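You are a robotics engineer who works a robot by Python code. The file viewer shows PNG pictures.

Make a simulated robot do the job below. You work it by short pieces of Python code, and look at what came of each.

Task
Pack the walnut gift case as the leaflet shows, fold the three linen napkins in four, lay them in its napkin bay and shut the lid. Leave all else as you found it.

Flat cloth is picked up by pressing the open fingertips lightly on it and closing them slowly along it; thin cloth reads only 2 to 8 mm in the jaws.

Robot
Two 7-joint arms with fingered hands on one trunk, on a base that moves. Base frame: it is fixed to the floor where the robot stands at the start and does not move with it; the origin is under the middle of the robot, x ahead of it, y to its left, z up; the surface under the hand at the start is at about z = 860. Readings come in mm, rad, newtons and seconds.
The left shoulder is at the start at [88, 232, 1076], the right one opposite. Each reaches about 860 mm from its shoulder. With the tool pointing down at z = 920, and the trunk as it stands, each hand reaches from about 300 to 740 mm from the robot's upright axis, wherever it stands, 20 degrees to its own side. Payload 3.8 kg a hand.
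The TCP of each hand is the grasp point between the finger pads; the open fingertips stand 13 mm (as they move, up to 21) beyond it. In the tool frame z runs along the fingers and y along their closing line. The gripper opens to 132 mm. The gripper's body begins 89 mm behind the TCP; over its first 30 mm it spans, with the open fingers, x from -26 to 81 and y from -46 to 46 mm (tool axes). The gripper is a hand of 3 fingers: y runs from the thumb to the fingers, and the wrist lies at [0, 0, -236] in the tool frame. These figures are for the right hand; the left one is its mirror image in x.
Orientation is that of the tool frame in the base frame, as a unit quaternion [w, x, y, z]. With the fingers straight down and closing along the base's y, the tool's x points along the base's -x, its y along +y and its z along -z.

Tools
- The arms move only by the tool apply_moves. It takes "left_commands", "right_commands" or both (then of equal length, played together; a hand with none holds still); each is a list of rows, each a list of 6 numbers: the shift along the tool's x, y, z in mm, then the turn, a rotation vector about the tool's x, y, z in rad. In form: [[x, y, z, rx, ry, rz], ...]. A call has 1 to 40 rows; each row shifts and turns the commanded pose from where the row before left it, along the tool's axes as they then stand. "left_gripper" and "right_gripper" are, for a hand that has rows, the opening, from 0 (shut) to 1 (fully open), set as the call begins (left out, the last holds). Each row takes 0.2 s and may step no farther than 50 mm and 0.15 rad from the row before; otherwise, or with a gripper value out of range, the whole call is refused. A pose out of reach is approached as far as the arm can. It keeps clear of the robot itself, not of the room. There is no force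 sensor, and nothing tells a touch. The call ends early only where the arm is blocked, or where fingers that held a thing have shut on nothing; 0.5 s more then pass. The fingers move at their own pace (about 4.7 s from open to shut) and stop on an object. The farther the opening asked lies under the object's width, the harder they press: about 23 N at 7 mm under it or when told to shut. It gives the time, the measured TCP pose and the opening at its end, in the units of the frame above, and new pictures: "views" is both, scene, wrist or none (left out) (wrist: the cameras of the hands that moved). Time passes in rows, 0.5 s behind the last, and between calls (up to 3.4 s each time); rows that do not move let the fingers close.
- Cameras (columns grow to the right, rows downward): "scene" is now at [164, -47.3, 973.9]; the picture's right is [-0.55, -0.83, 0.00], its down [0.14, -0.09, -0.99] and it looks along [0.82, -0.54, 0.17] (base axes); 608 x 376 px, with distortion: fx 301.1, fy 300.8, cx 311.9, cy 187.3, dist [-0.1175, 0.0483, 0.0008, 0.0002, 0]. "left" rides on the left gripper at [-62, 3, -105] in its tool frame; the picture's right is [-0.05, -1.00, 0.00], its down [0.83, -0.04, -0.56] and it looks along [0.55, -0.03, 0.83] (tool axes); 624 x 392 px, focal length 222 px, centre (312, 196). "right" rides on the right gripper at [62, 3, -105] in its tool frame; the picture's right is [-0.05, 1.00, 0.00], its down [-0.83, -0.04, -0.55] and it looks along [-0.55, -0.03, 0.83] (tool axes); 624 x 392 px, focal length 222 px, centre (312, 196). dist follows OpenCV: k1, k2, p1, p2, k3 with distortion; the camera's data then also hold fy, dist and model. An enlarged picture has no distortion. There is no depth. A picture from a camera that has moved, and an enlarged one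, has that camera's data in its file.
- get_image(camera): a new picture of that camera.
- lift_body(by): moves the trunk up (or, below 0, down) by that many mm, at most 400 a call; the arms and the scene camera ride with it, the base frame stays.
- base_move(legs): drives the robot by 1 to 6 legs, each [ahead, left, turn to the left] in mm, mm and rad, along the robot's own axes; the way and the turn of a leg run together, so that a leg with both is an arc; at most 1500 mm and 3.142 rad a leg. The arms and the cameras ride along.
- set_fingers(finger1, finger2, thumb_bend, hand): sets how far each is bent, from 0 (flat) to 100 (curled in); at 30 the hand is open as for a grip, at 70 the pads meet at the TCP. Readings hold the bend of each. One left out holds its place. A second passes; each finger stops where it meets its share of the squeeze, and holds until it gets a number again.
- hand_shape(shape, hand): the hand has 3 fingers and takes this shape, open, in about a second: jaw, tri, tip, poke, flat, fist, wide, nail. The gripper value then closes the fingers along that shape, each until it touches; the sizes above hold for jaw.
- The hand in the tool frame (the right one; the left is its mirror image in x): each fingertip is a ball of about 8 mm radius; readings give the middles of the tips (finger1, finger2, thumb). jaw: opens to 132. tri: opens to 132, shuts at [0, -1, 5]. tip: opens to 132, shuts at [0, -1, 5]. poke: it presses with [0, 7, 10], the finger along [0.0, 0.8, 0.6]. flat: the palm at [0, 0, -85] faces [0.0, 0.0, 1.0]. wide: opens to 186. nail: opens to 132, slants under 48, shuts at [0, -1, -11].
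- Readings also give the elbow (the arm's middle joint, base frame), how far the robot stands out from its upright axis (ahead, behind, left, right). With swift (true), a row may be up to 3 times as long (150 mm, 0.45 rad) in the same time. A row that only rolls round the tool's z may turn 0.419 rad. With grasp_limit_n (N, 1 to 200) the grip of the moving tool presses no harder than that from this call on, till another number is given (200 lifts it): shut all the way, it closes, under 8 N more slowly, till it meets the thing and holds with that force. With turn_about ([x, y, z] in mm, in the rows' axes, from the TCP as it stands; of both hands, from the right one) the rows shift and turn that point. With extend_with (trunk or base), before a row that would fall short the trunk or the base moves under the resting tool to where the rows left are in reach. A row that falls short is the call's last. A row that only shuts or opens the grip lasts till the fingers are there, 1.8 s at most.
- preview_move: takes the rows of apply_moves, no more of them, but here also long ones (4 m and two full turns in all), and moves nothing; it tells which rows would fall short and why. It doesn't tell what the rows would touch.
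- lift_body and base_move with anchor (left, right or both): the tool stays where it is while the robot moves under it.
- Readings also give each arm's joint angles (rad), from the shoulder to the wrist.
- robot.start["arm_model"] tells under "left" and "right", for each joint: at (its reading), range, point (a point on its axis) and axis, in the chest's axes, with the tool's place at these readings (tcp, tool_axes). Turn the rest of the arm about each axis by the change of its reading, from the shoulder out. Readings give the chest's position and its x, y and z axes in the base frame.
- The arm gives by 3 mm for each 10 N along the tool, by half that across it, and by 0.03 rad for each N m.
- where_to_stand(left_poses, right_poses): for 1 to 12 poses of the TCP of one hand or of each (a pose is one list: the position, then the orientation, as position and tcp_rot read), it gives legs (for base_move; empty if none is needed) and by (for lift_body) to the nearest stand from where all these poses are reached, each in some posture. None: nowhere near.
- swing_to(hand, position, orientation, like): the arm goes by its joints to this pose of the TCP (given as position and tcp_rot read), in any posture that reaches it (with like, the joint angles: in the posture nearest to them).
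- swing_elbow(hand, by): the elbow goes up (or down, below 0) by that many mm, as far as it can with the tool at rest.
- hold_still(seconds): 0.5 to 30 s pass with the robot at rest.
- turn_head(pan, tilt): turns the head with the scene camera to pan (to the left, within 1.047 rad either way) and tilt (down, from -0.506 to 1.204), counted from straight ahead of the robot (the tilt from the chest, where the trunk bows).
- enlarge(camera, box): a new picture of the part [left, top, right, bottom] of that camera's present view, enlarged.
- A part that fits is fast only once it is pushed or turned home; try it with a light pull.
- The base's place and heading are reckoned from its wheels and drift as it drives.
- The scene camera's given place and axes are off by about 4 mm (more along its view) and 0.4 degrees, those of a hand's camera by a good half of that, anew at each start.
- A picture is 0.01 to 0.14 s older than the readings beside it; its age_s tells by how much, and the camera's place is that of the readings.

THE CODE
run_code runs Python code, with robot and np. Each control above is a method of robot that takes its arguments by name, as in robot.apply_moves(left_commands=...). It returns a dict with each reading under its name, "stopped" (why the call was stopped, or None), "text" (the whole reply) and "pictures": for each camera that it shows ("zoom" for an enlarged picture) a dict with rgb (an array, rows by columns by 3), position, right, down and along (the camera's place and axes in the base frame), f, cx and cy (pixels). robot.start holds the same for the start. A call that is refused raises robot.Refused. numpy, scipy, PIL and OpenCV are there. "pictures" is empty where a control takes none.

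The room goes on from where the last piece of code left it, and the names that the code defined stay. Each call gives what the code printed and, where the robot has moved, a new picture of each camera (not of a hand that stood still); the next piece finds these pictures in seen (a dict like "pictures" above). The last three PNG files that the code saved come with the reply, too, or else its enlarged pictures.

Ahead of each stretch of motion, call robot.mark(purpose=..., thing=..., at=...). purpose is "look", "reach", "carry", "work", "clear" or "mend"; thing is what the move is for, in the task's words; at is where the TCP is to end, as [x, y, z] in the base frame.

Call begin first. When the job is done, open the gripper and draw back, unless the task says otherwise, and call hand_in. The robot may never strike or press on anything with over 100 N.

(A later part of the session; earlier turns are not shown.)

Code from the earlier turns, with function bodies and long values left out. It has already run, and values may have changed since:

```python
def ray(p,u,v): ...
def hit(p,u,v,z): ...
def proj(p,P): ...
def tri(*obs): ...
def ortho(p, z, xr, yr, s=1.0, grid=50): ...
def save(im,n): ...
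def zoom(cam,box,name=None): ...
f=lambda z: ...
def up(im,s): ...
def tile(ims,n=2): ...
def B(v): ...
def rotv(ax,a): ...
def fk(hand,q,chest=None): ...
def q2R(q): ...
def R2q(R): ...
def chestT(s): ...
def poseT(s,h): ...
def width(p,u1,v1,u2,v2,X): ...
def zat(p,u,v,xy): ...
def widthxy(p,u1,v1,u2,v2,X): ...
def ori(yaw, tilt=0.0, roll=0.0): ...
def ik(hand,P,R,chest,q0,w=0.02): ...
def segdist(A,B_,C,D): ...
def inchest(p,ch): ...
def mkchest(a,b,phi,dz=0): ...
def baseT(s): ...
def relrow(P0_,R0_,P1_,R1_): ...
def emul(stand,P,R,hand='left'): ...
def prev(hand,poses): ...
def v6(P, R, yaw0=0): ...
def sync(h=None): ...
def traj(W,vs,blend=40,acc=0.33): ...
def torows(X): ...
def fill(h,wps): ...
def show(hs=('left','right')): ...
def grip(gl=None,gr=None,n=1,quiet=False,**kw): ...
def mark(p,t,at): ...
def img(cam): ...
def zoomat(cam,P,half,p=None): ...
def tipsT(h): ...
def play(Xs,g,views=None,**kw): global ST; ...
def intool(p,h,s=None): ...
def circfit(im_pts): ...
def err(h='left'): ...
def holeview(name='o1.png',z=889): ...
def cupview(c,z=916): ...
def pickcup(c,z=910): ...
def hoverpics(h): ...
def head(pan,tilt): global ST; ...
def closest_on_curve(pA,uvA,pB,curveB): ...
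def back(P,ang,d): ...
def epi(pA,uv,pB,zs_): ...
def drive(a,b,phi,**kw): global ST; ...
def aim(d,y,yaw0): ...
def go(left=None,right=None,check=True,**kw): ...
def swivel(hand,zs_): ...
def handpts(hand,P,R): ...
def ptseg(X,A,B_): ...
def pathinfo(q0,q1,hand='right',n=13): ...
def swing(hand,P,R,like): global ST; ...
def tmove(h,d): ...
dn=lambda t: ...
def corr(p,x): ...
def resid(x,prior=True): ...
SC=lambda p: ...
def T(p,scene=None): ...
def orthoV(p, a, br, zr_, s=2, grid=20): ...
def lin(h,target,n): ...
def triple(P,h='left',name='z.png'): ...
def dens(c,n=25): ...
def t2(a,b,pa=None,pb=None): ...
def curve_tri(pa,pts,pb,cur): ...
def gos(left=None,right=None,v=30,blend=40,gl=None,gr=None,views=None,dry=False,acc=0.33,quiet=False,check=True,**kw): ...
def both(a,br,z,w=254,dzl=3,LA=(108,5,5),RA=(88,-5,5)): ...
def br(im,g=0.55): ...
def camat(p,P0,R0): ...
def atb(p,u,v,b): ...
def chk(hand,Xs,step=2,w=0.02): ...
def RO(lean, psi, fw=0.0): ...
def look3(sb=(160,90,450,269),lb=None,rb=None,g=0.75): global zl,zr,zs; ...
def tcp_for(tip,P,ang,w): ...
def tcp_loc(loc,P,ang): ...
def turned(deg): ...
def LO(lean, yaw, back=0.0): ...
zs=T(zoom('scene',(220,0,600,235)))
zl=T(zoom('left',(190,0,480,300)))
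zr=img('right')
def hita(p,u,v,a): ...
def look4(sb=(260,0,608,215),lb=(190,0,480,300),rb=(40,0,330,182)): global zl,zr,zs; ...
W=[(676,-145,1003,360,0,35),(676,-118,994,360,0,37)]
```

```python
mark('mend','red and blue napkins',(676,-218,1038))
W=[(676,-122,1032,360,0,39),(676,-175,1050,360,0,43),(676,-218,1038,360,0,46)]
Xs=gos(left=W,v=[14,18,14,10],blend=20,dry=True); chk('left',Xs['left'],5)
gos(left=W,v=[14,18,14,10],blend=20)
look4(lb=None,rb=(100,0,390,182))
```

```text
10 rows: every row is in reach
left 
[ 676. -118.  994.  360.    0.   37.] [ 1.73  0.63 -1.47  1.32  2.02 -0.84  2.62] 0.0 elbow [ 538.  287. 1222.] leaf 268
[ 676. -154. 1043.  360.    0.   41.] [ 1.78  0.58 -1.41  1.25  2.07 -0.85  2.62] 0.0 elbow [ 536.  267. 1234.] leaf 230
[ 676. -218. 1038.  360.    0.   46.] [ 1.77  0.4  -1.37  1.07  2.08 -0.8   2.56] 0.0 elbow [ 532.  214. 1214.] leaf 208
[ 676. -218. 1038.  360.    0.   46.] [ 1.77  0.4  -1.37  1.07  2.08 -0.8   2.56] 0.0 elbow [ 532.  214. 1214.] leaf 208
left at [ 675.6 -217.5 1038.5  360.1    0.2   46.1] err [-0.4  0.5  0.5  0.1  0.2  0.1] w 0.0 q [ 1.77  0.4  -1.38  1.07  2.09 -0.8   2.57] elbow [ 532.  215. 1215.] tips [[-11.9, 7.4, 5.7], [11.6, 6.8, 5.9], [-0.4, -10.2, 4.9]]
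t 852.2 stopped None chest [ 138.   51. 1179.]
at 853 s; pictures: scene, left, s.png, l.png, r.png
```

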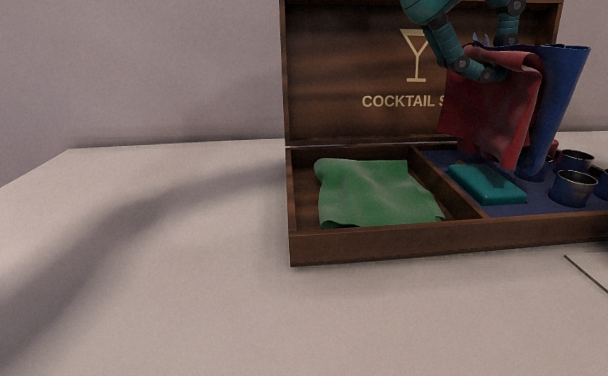

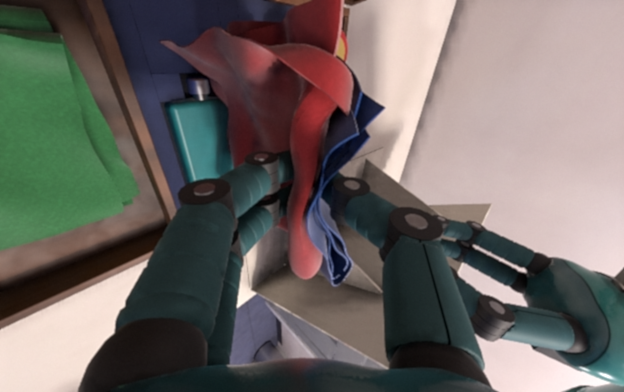

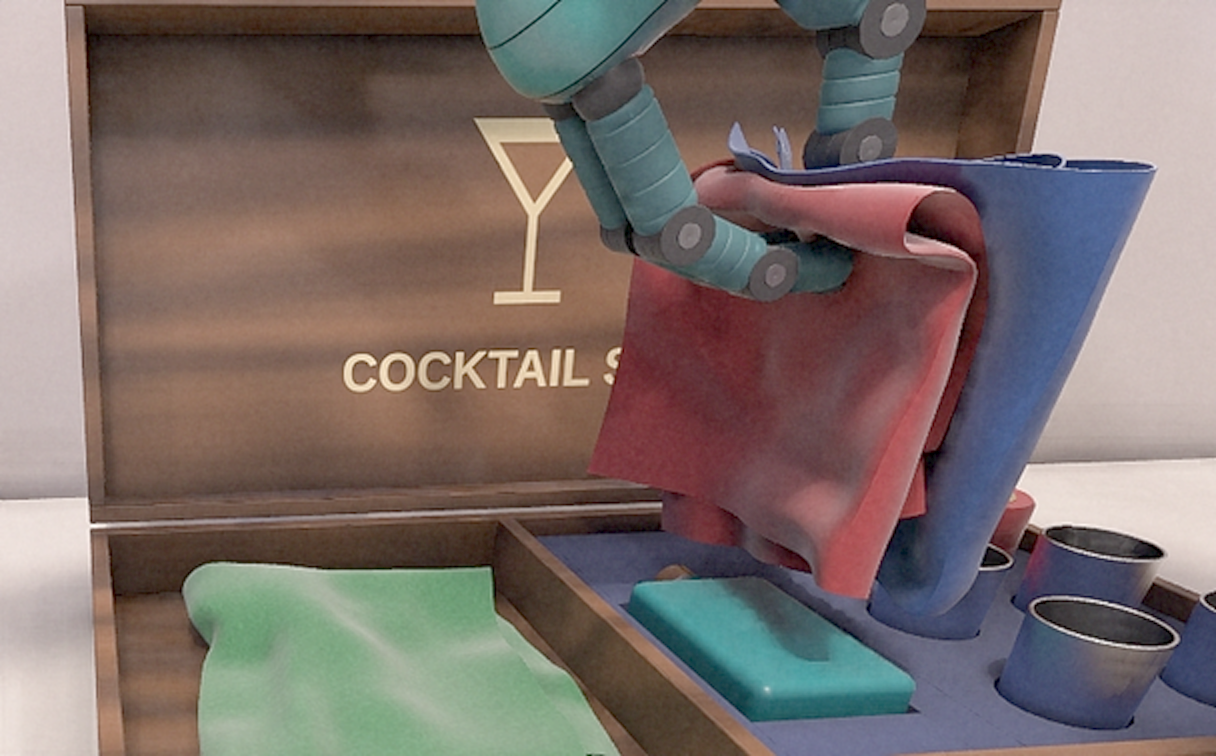

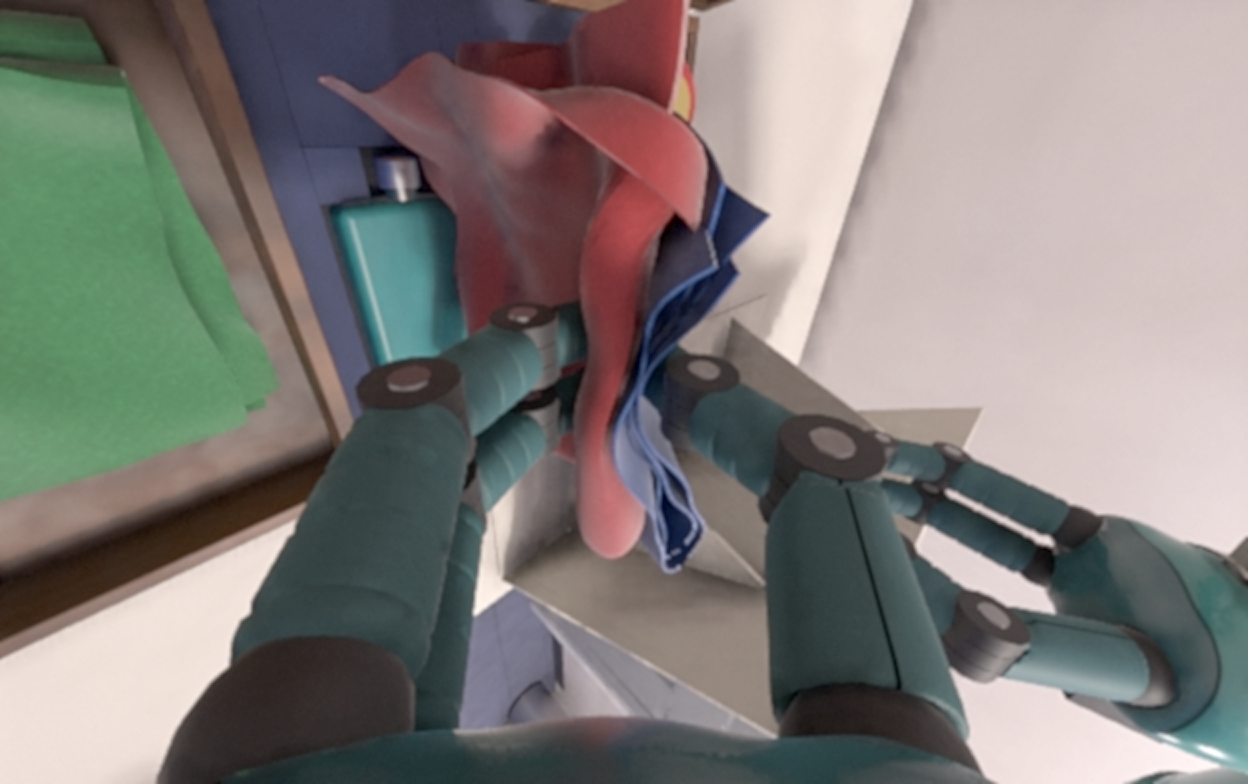

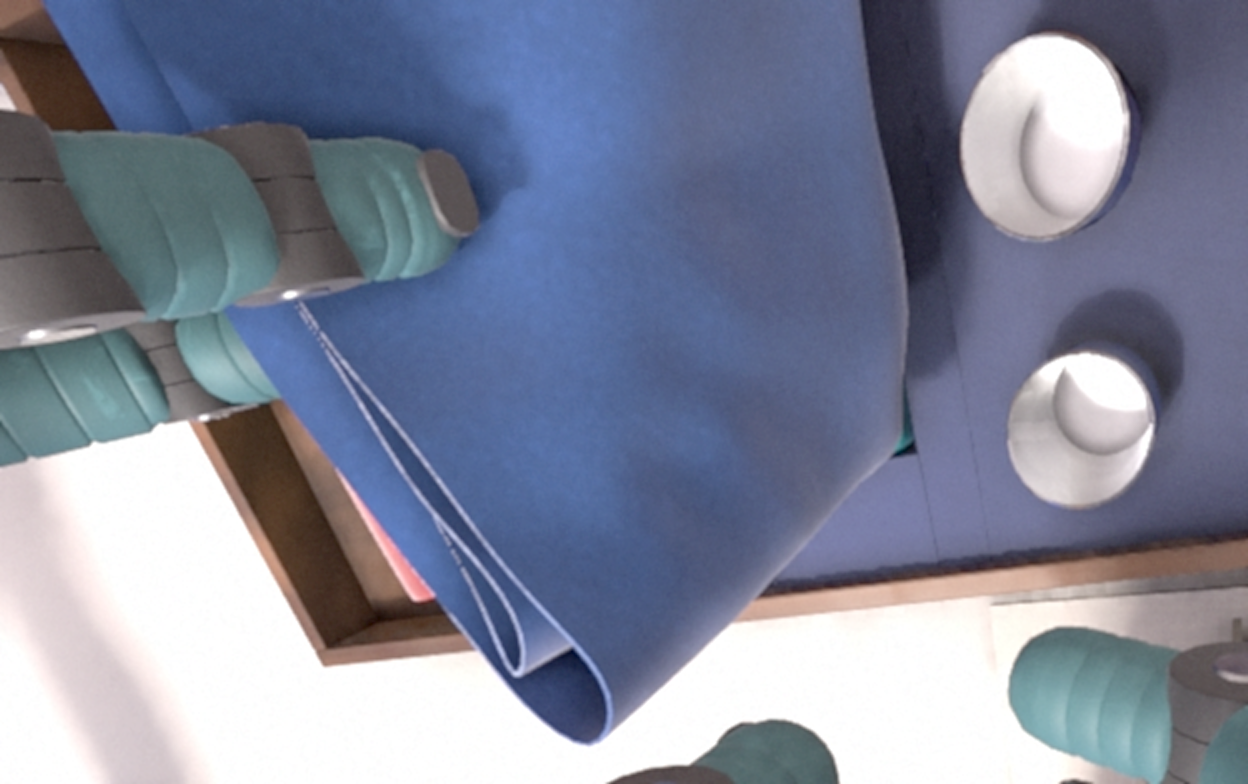

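```python
print('C',t2((587,473),(320,79),zs,zl))
print('blue spine tail',t2((935,614),(893,455),zs,zr))
print('red FR',t2((868,598),(556,452),zs,zl))
print('D',t2((662,528),(458,44),zs,zl))
print('flask FL top',t2((640,586),(340,210),zs,zl))
for n,uv,a in (('flask NR top',(905,675),603),('flask NL top',(760,688),603),('flask NR foam',(912,712),601)):
    print(n,hita(zs,*uv,a))
print('cups',hit(zr,962/2,140/2,930),hit(zr,1007/2,425/2,925))
```

```text
C (array([ 737.46, -191.15,  933.61]), [0.4, 0.4])
blue spine tail (array([ 610.02, -255.33,  922.84]), [2.9, 2.9])
red FR (array([ 592.46, -228.15,  955.09]), [23.1, 23.1])
D (array([ 753.89, -248.75,  901.27]), [6.2, 6.2])
flask FL top (array([ 693.59, -197.92,  899.02]), [1.4, 1.4])
flask NR top [ 603. -242.  906.]
flask NL top [ 603. -192.  904.]
flask NR foam [ 601. -248.  892.]
cups [ 671.78 -291.88  930.  ] [ 610.7  -291.04  925.  ]
at 853 s; pictures: none, as the robot has not moved
```

```python
mark('carry','red and blue napkins',(678,-160,982))
W=[(676,-213,1011,360,0,46),(677,-180,1005,360,0,46),(678,-162,982,360,0,46)]
gos(left=W,v=[8,8,8,8],blend=8)
look4(lb=None,rb=(100,0,390,182))
```

```text
left at [ 677.2 -162.   981.7  360.1    0.2   46. ] err [-0.8  0.  -0.3  0.1  0.2  0. ] w 0.0 q [ 1.64  0.55 -1.4   1.25  2.02 -0.72  2.54] elbow [ 539.  270. 1184.] tips [[-11.9, 7.4, 5.7], [11.6, 6.8, 5.9], [-0.4, -10.2, 4.9]]
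t 856.4 stopped None chest [ 138.   51. 1179.]
at 857 s; pictures: scene, left, s.png, l.png, r.png
```

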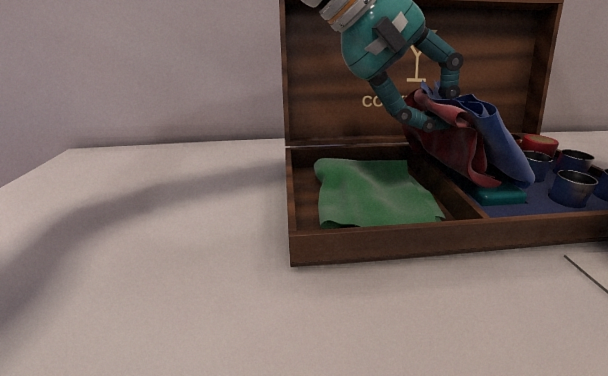

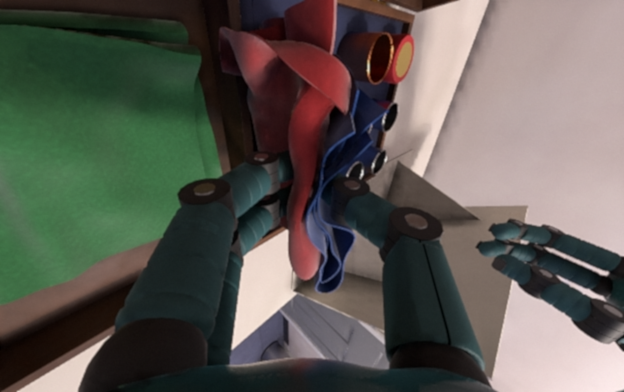

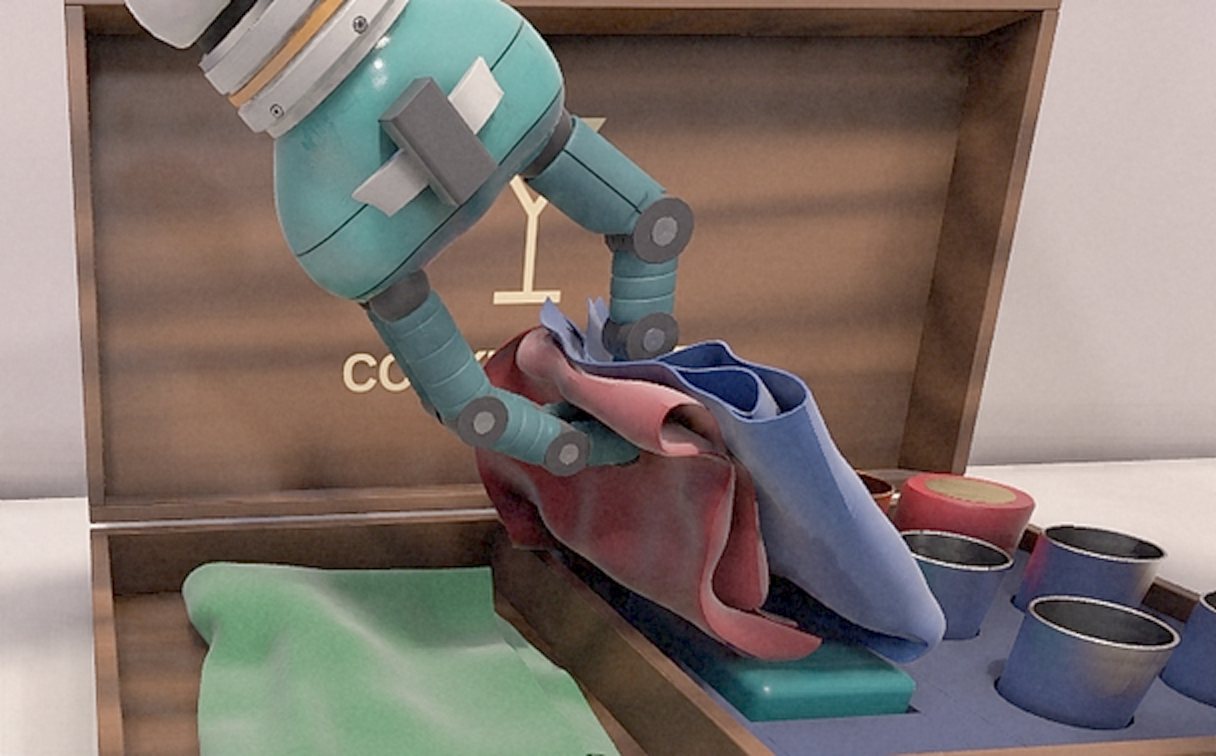

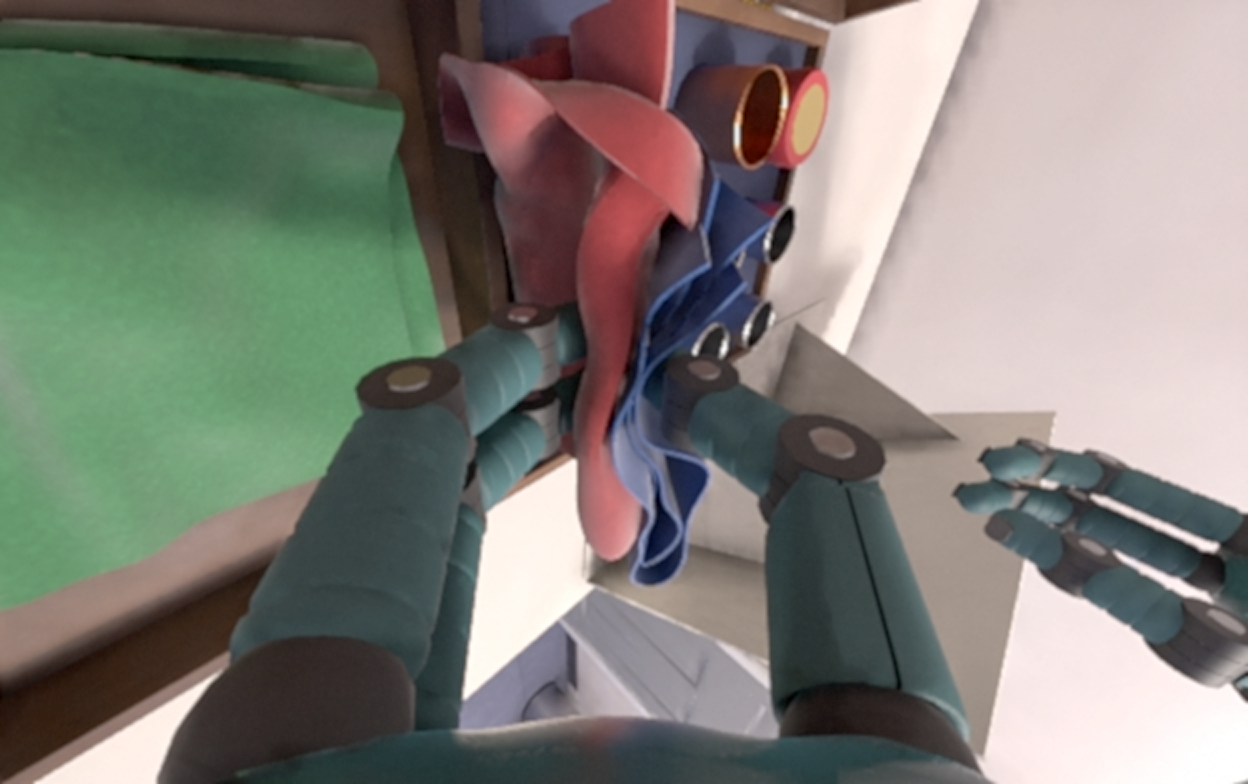

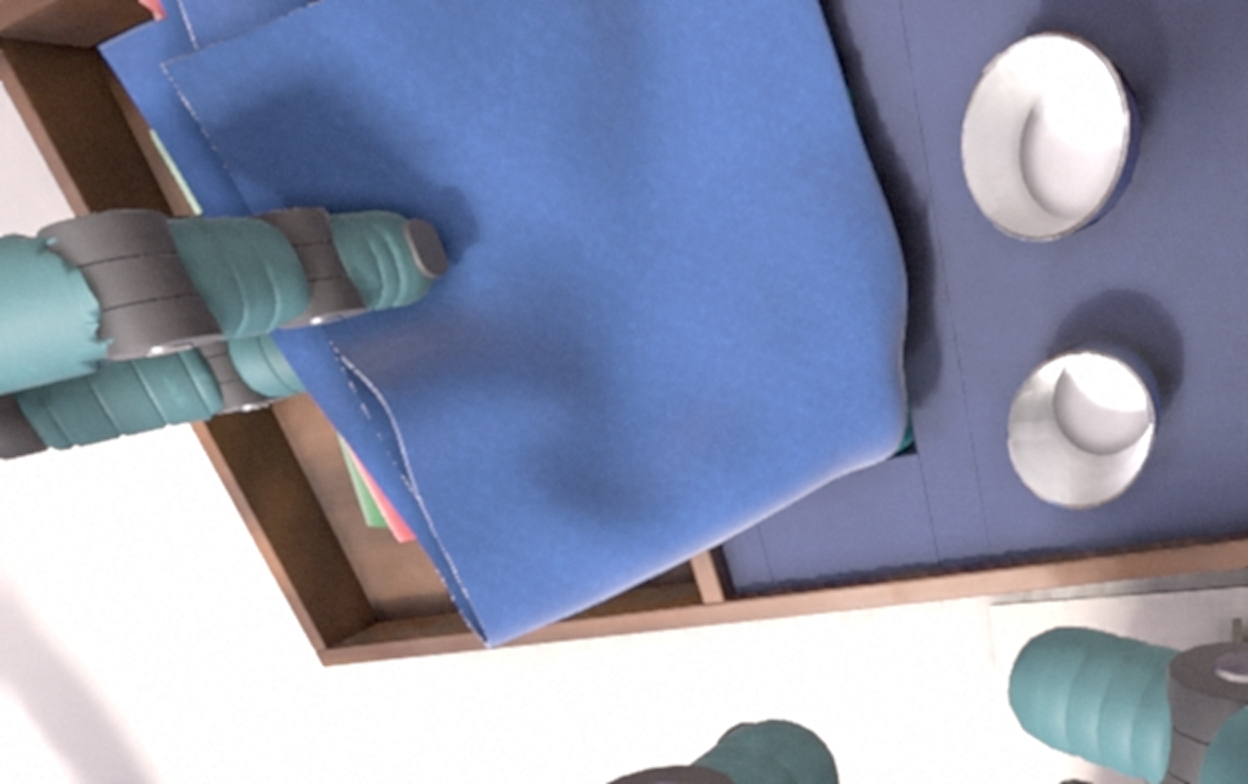

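```python
mark('carry','red and blue napkins',(678,-72,940))
W=[(678,-125,963,360,0,46),(678,-72,940,360,0,46)]
gos(left=W,v=10,blend=15)
look4(sb=(250,40,560,232),lb=None,rb=(60,0,350,182))
```

```text
left at [677.6 -72.  940.6 360.2   0.1  46. ] err [-0.4 -0.   0.6  0.2  0.1 -0. ] w 0.0 q [ 1.5   0.76 -1.4   1.45  2.03 -0.68  2.44] elbow [ 529.  351. 1165.] tips [[-11.9, 7.4, 5.7], [11.6, 6.8, 5.9], [-0.4, -10.2, 4.9]]
t 860.7 stopped None chest [ 138.   51. 1179.]
at 862 s; pictures: scene, left, s.png, l.png, r.png
```

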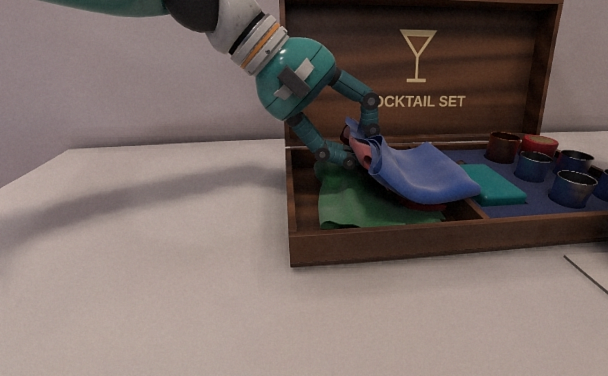

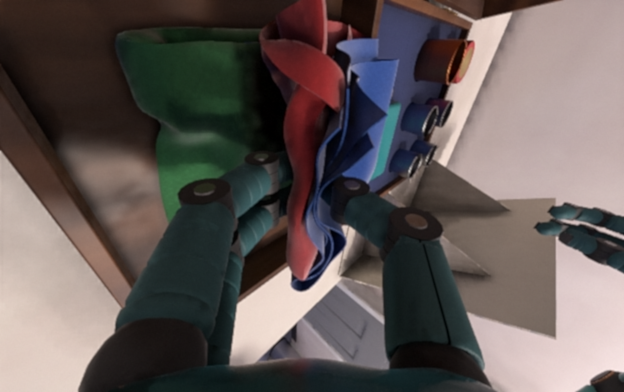

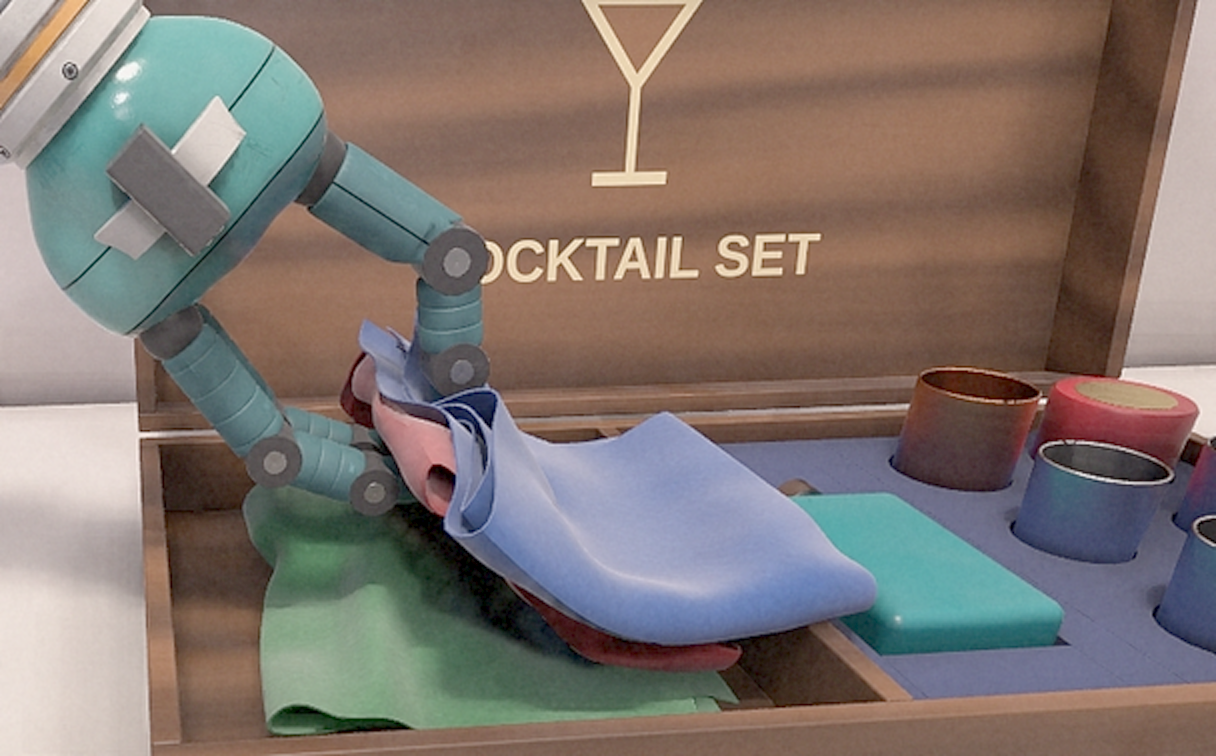

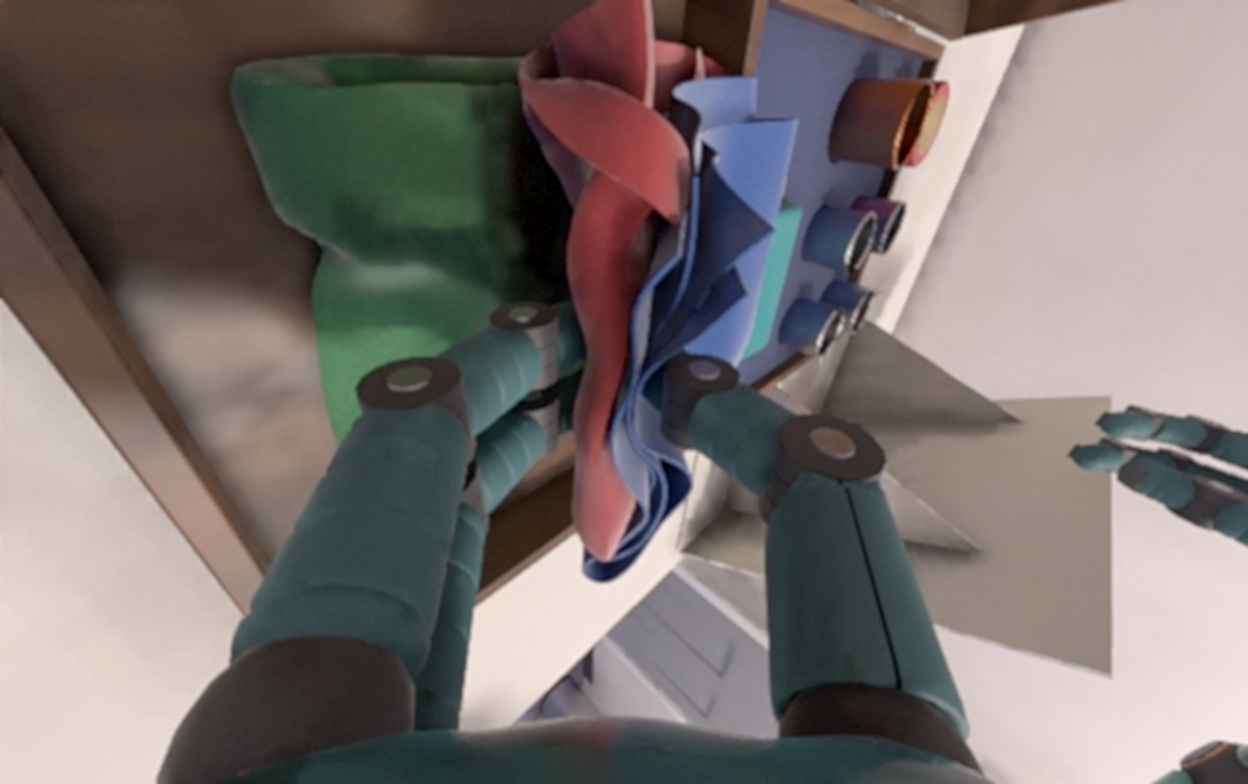

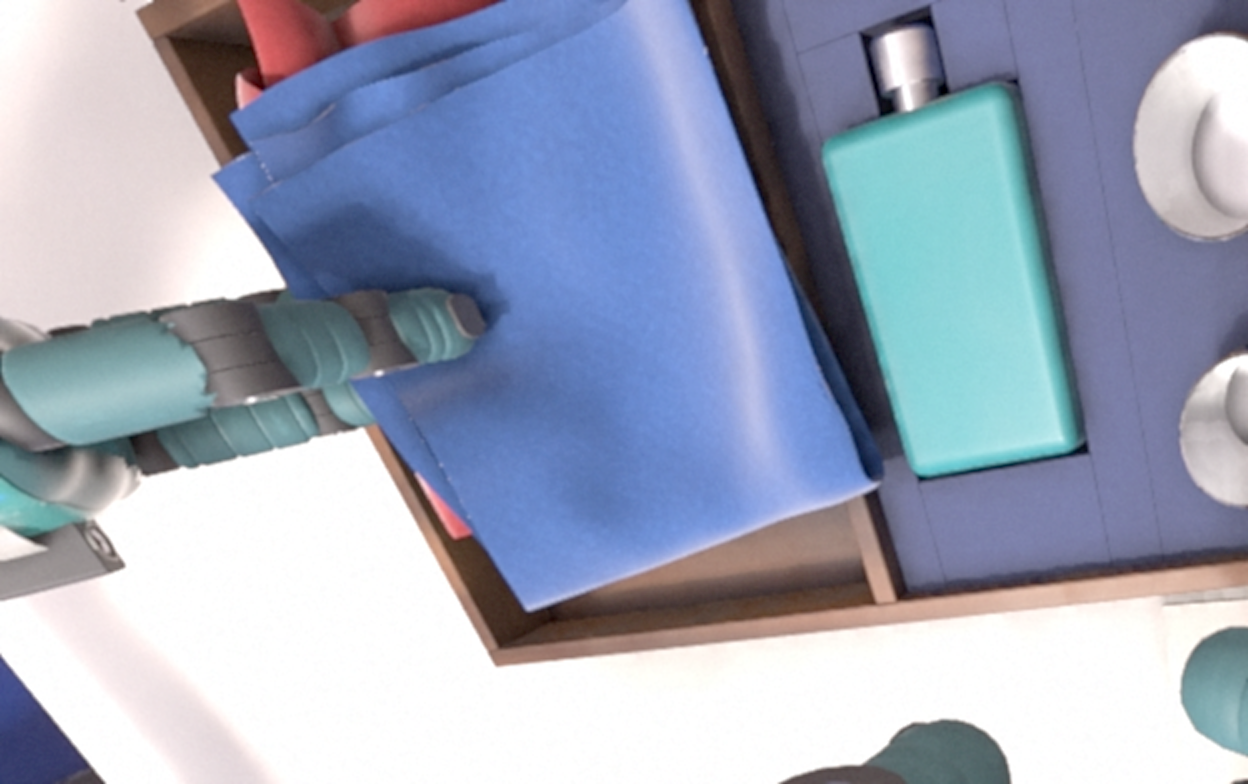

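```python
print('blue tail near',t2((874,590),(878,484),zs,zr))
print('blue tail far',t2((668,412),(795,121),zs,zl))
print('blue wing',t2((445,525),(528,610),zs,zr))
print('red FR',hita(zs,740,655,622))
print('mid joint',hita(zs,273,461,655),hita(zs,273,487,655),'dist joint',hita(zs,374,490,656),hita(zs,374,515,656))
print('inner spine far', hita(zl,630,0,755))
```

```text
blue tail near (array([ 607.51, -188.17,  910.46]), [0.7, 0.7])
blue tail far (array([ 736.64, -181.52,  919.37]), [0.2, 0.2])
blue wing (array([592.65, -54.  , 943.71]), [3.4, 3.4])
red FR [ 622. -160.  881.]
mid joint [655. -15. 940.] [655. -15. 932.] dist joint [656. -47. 929.] [656. -48. 920.]
inner spine far [755. -68. 938.]
at 862 s; pictures: none, as the robot has not moved
```

```python
mark('carry','red and blue napkins',(678,-31,921))
W=[(678,-50,929,360,0,47),(678,-31,921,360,0,48)]
gos(left=W,v=8,blend=10)
look4(sb=(250,60,530,233),lb=None,rb=(60,0,350,182))
```

```text
left at [677.3 -30.8 921.4 359.8   0.2  47.9] err [-0.7  0.2  0.4 -0.2  0.2 -0.1] w 0.0 q [ 1.4   0.85 -1.37  1.49  2.09 -0.66  2.3 ] elbow [ 517.  387. 1149.] tips [[-11.9, 7.4, 5.7], [11.6, 6.8, 5.9], [-0.4, -10.2, 4.9]]
t 864.1 stopped None chest [ 138.   51. 1179.]
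at 865 s; pictures: scene, left, s.png, l.png, r.png
```

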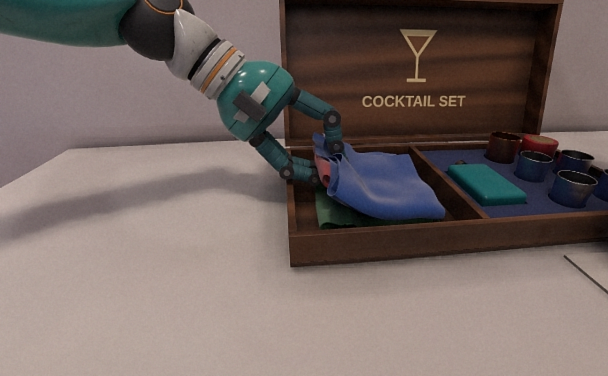

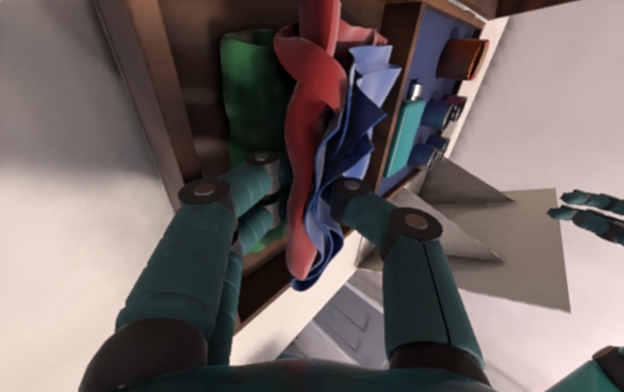

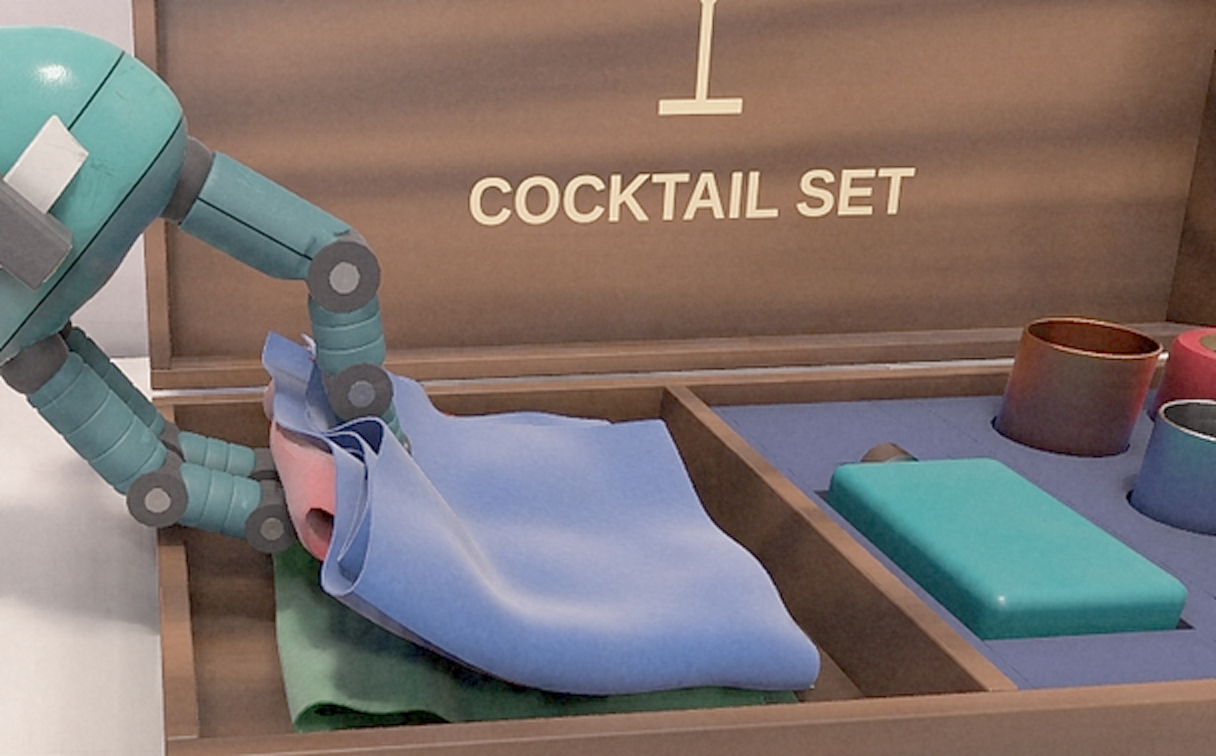

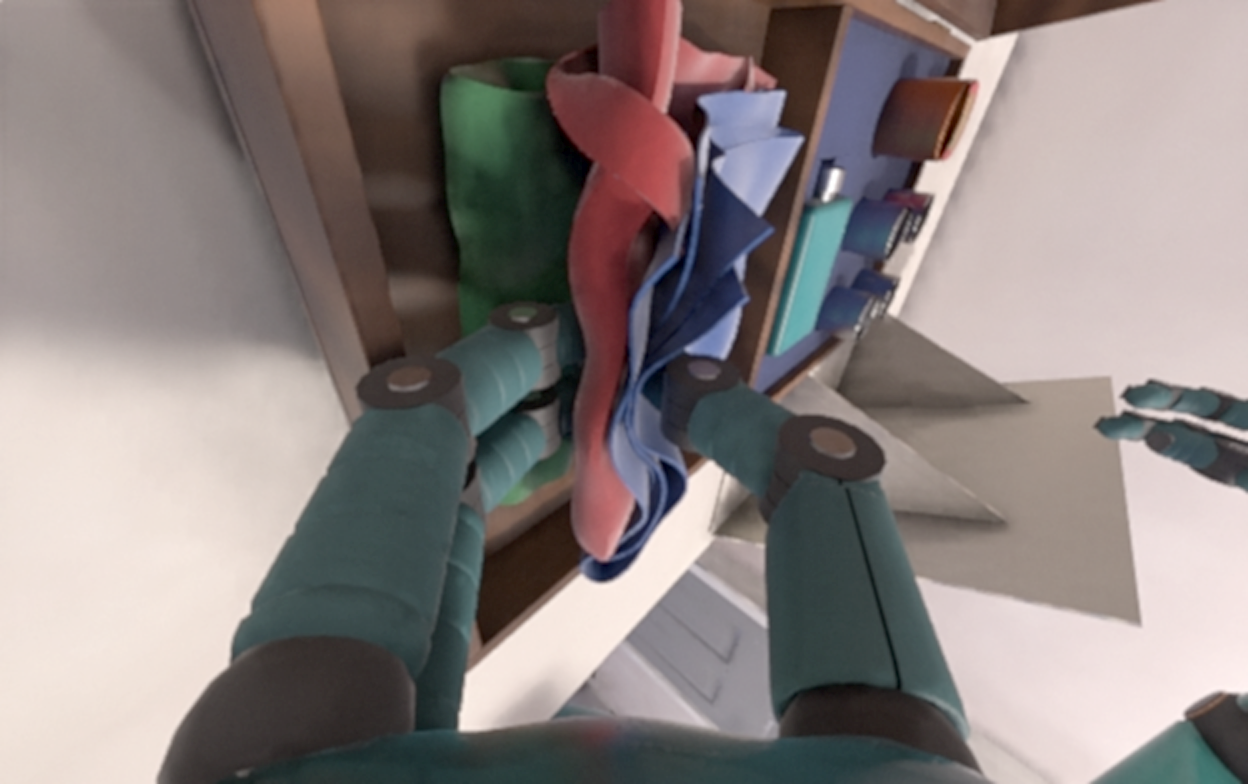

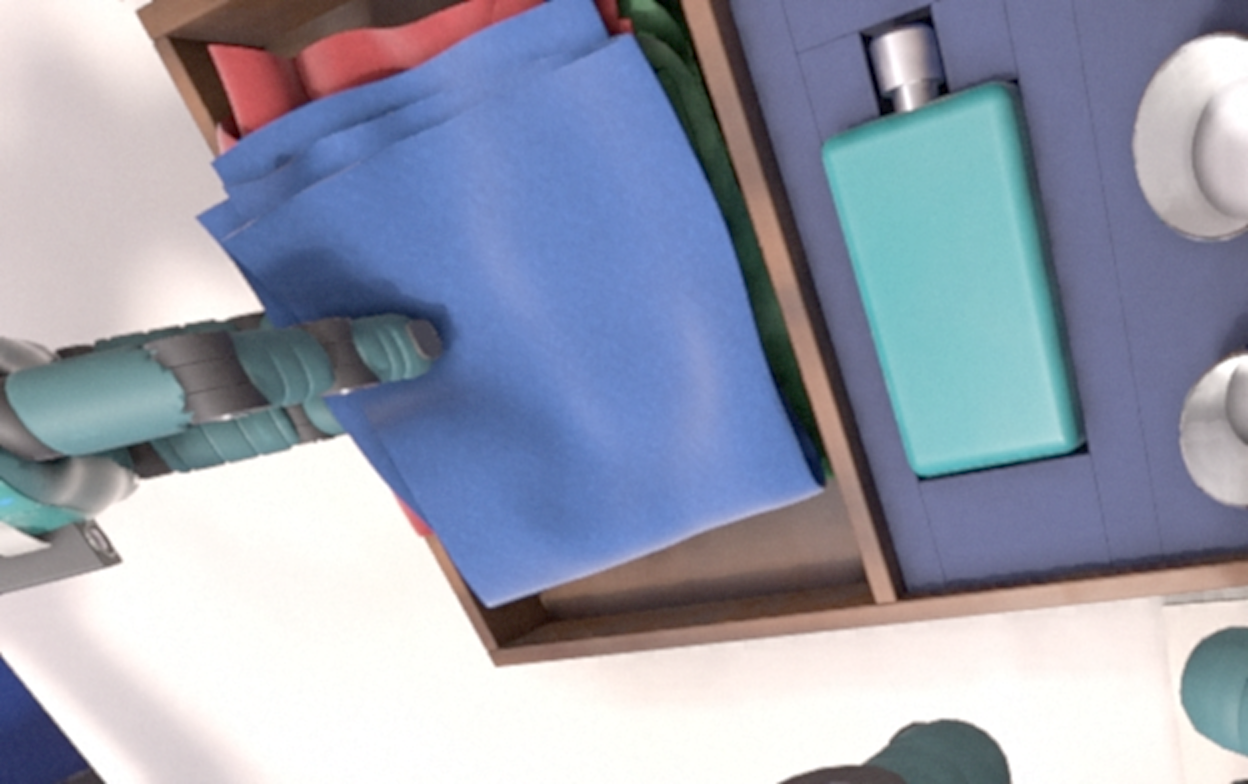

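```python
mark('clear','red and blue napkins',(678,60,985))
X=lin('left',(678,-30,928,360,0,48),5)
play({'left':X},{'left':30}); show(['left']); print(tipsT('left'))
look4(sb=(250,60,530,233),lb=None,rb=(60,0,350,182))
```

```text
left at [677.2 -30.3 928.9 359.8   0.2  47.9] err [-0.8 -0.3  0.9 -0.2  0.2 -0.1] w 31.1 q [ 1.42  0.86 -1.37  1.5   2.09 -0.67  2.31] elbow [ 518.  388. 1154.] tips [[-11.7, 23.2, 5.2], [12.5, 22.1, 5.6], [0.3, -24.2, 4.1]]
t 867.1 stopped None chest [ 137.   51. 1179.]
[[688.84 -18.66 908.16]
 [664.64 -19.62 908.79]
 [676.87 -49.59 944.11]]
at 867 s; pictures: scene, left, s.png, l.png, r.png
```

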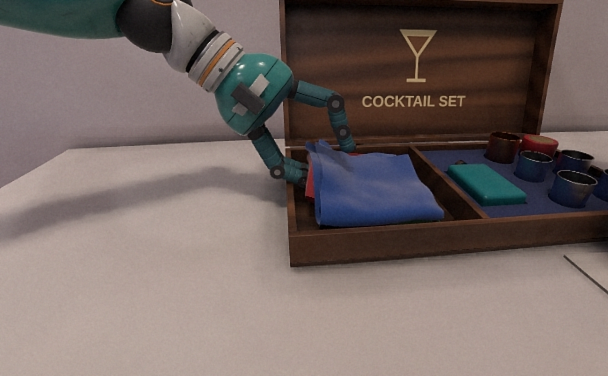

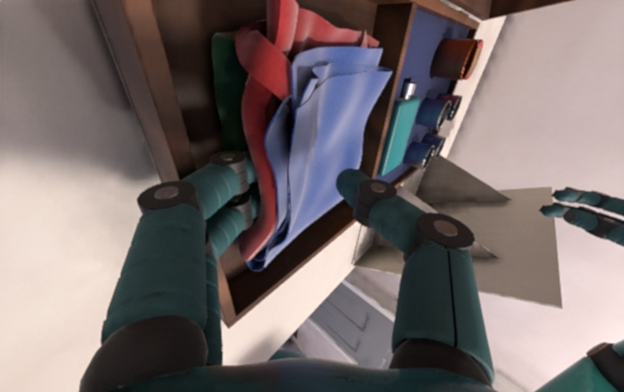

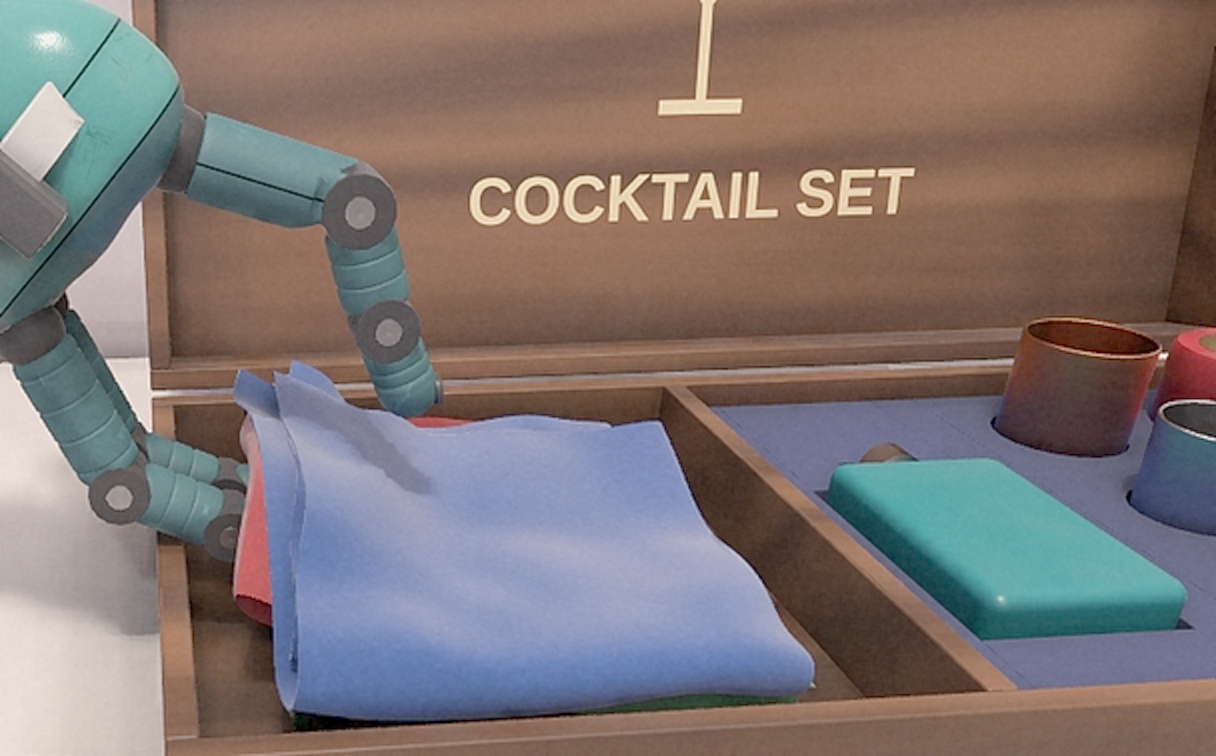

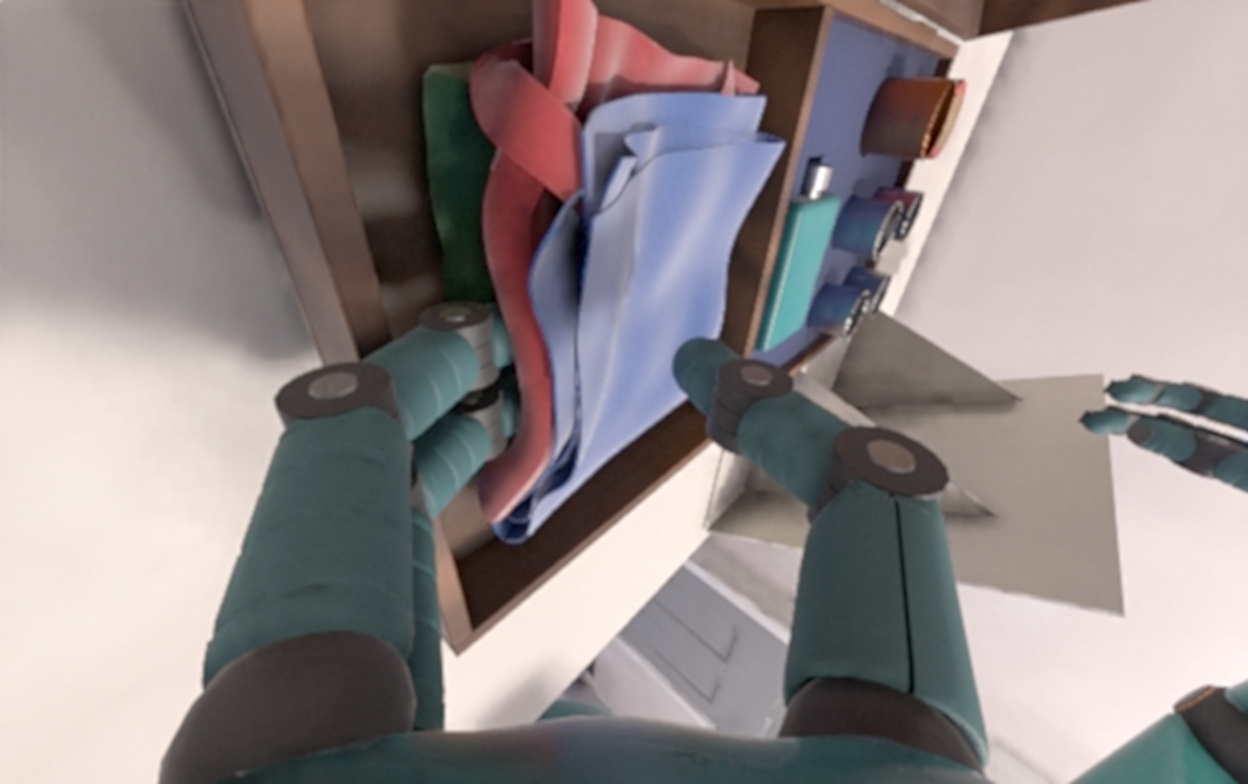

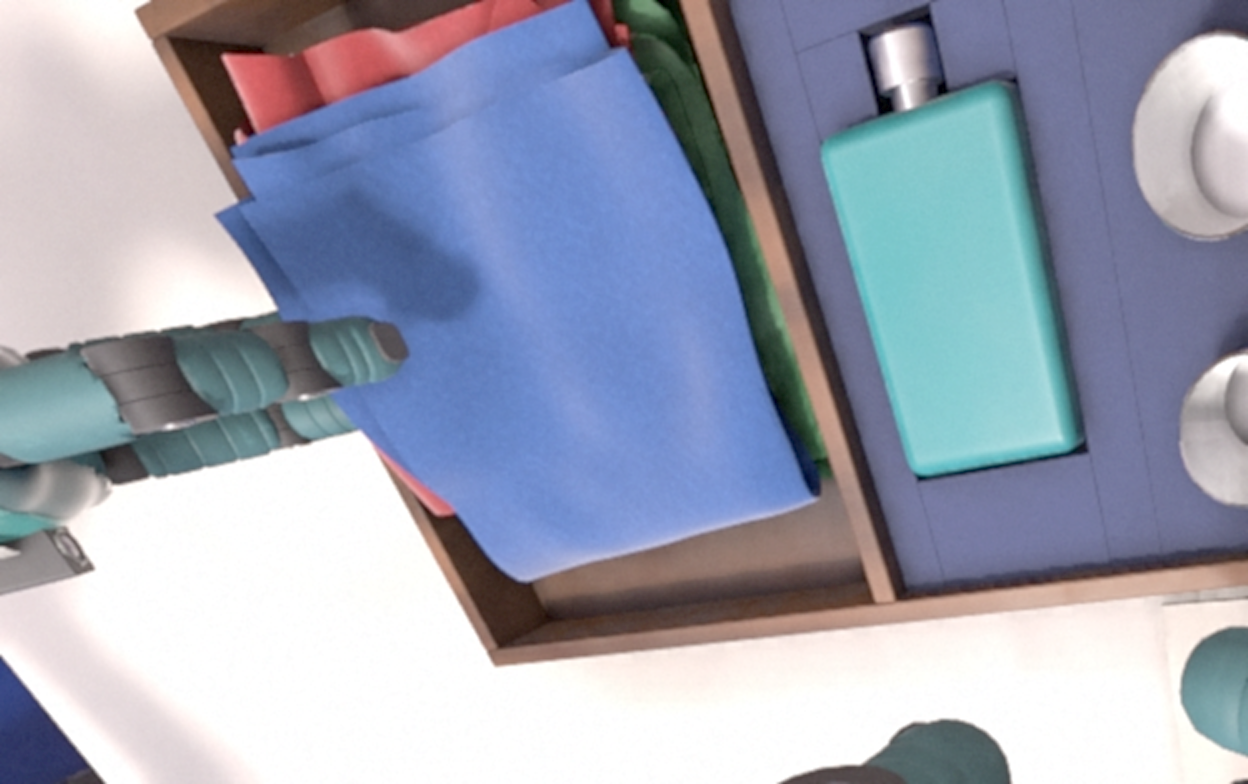

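```python
W=[tcp_for('f',(678,b,z),(360,0,r),30) for b,z,r in ((-6,912,44),(12,915,40),(34,920,37),(60,950,32))]
print(np.round(W))
gos(left=W,v=[8,9,12,18,18],blend=10)
look4(sb=(250,60,530,233),lb=None,rb=(60,0,350,182))
```

```text
[[678. -19. 932. 360.   0.  44.]
 [678.  -2. 934. 360.   0.  40.]
 [678.  19. 938. 360.   0.  37.]
 [678.  43. 967. 360.   0.  32.]]
left at [677.4  43.5 967.3 360.2  -0.1  31.9] err [-0.6  0.1  0.4  0.2 -0.1 -0.1] w 30.7 q [ 1.61  1.   -1.46  1.6   2.   -0.9   2.5 ] elbow [ 509.  410. 1222.] tips [[-11.7, 23.2, 5.2], [12.5, 22.1, 5.6], [0.3, -24.2, 4.1]]
t 869.5 stopped None chest [ 138.   51. 1179.]
at 869 s; pictures: scene, left, s.png, l.png, r.png
```

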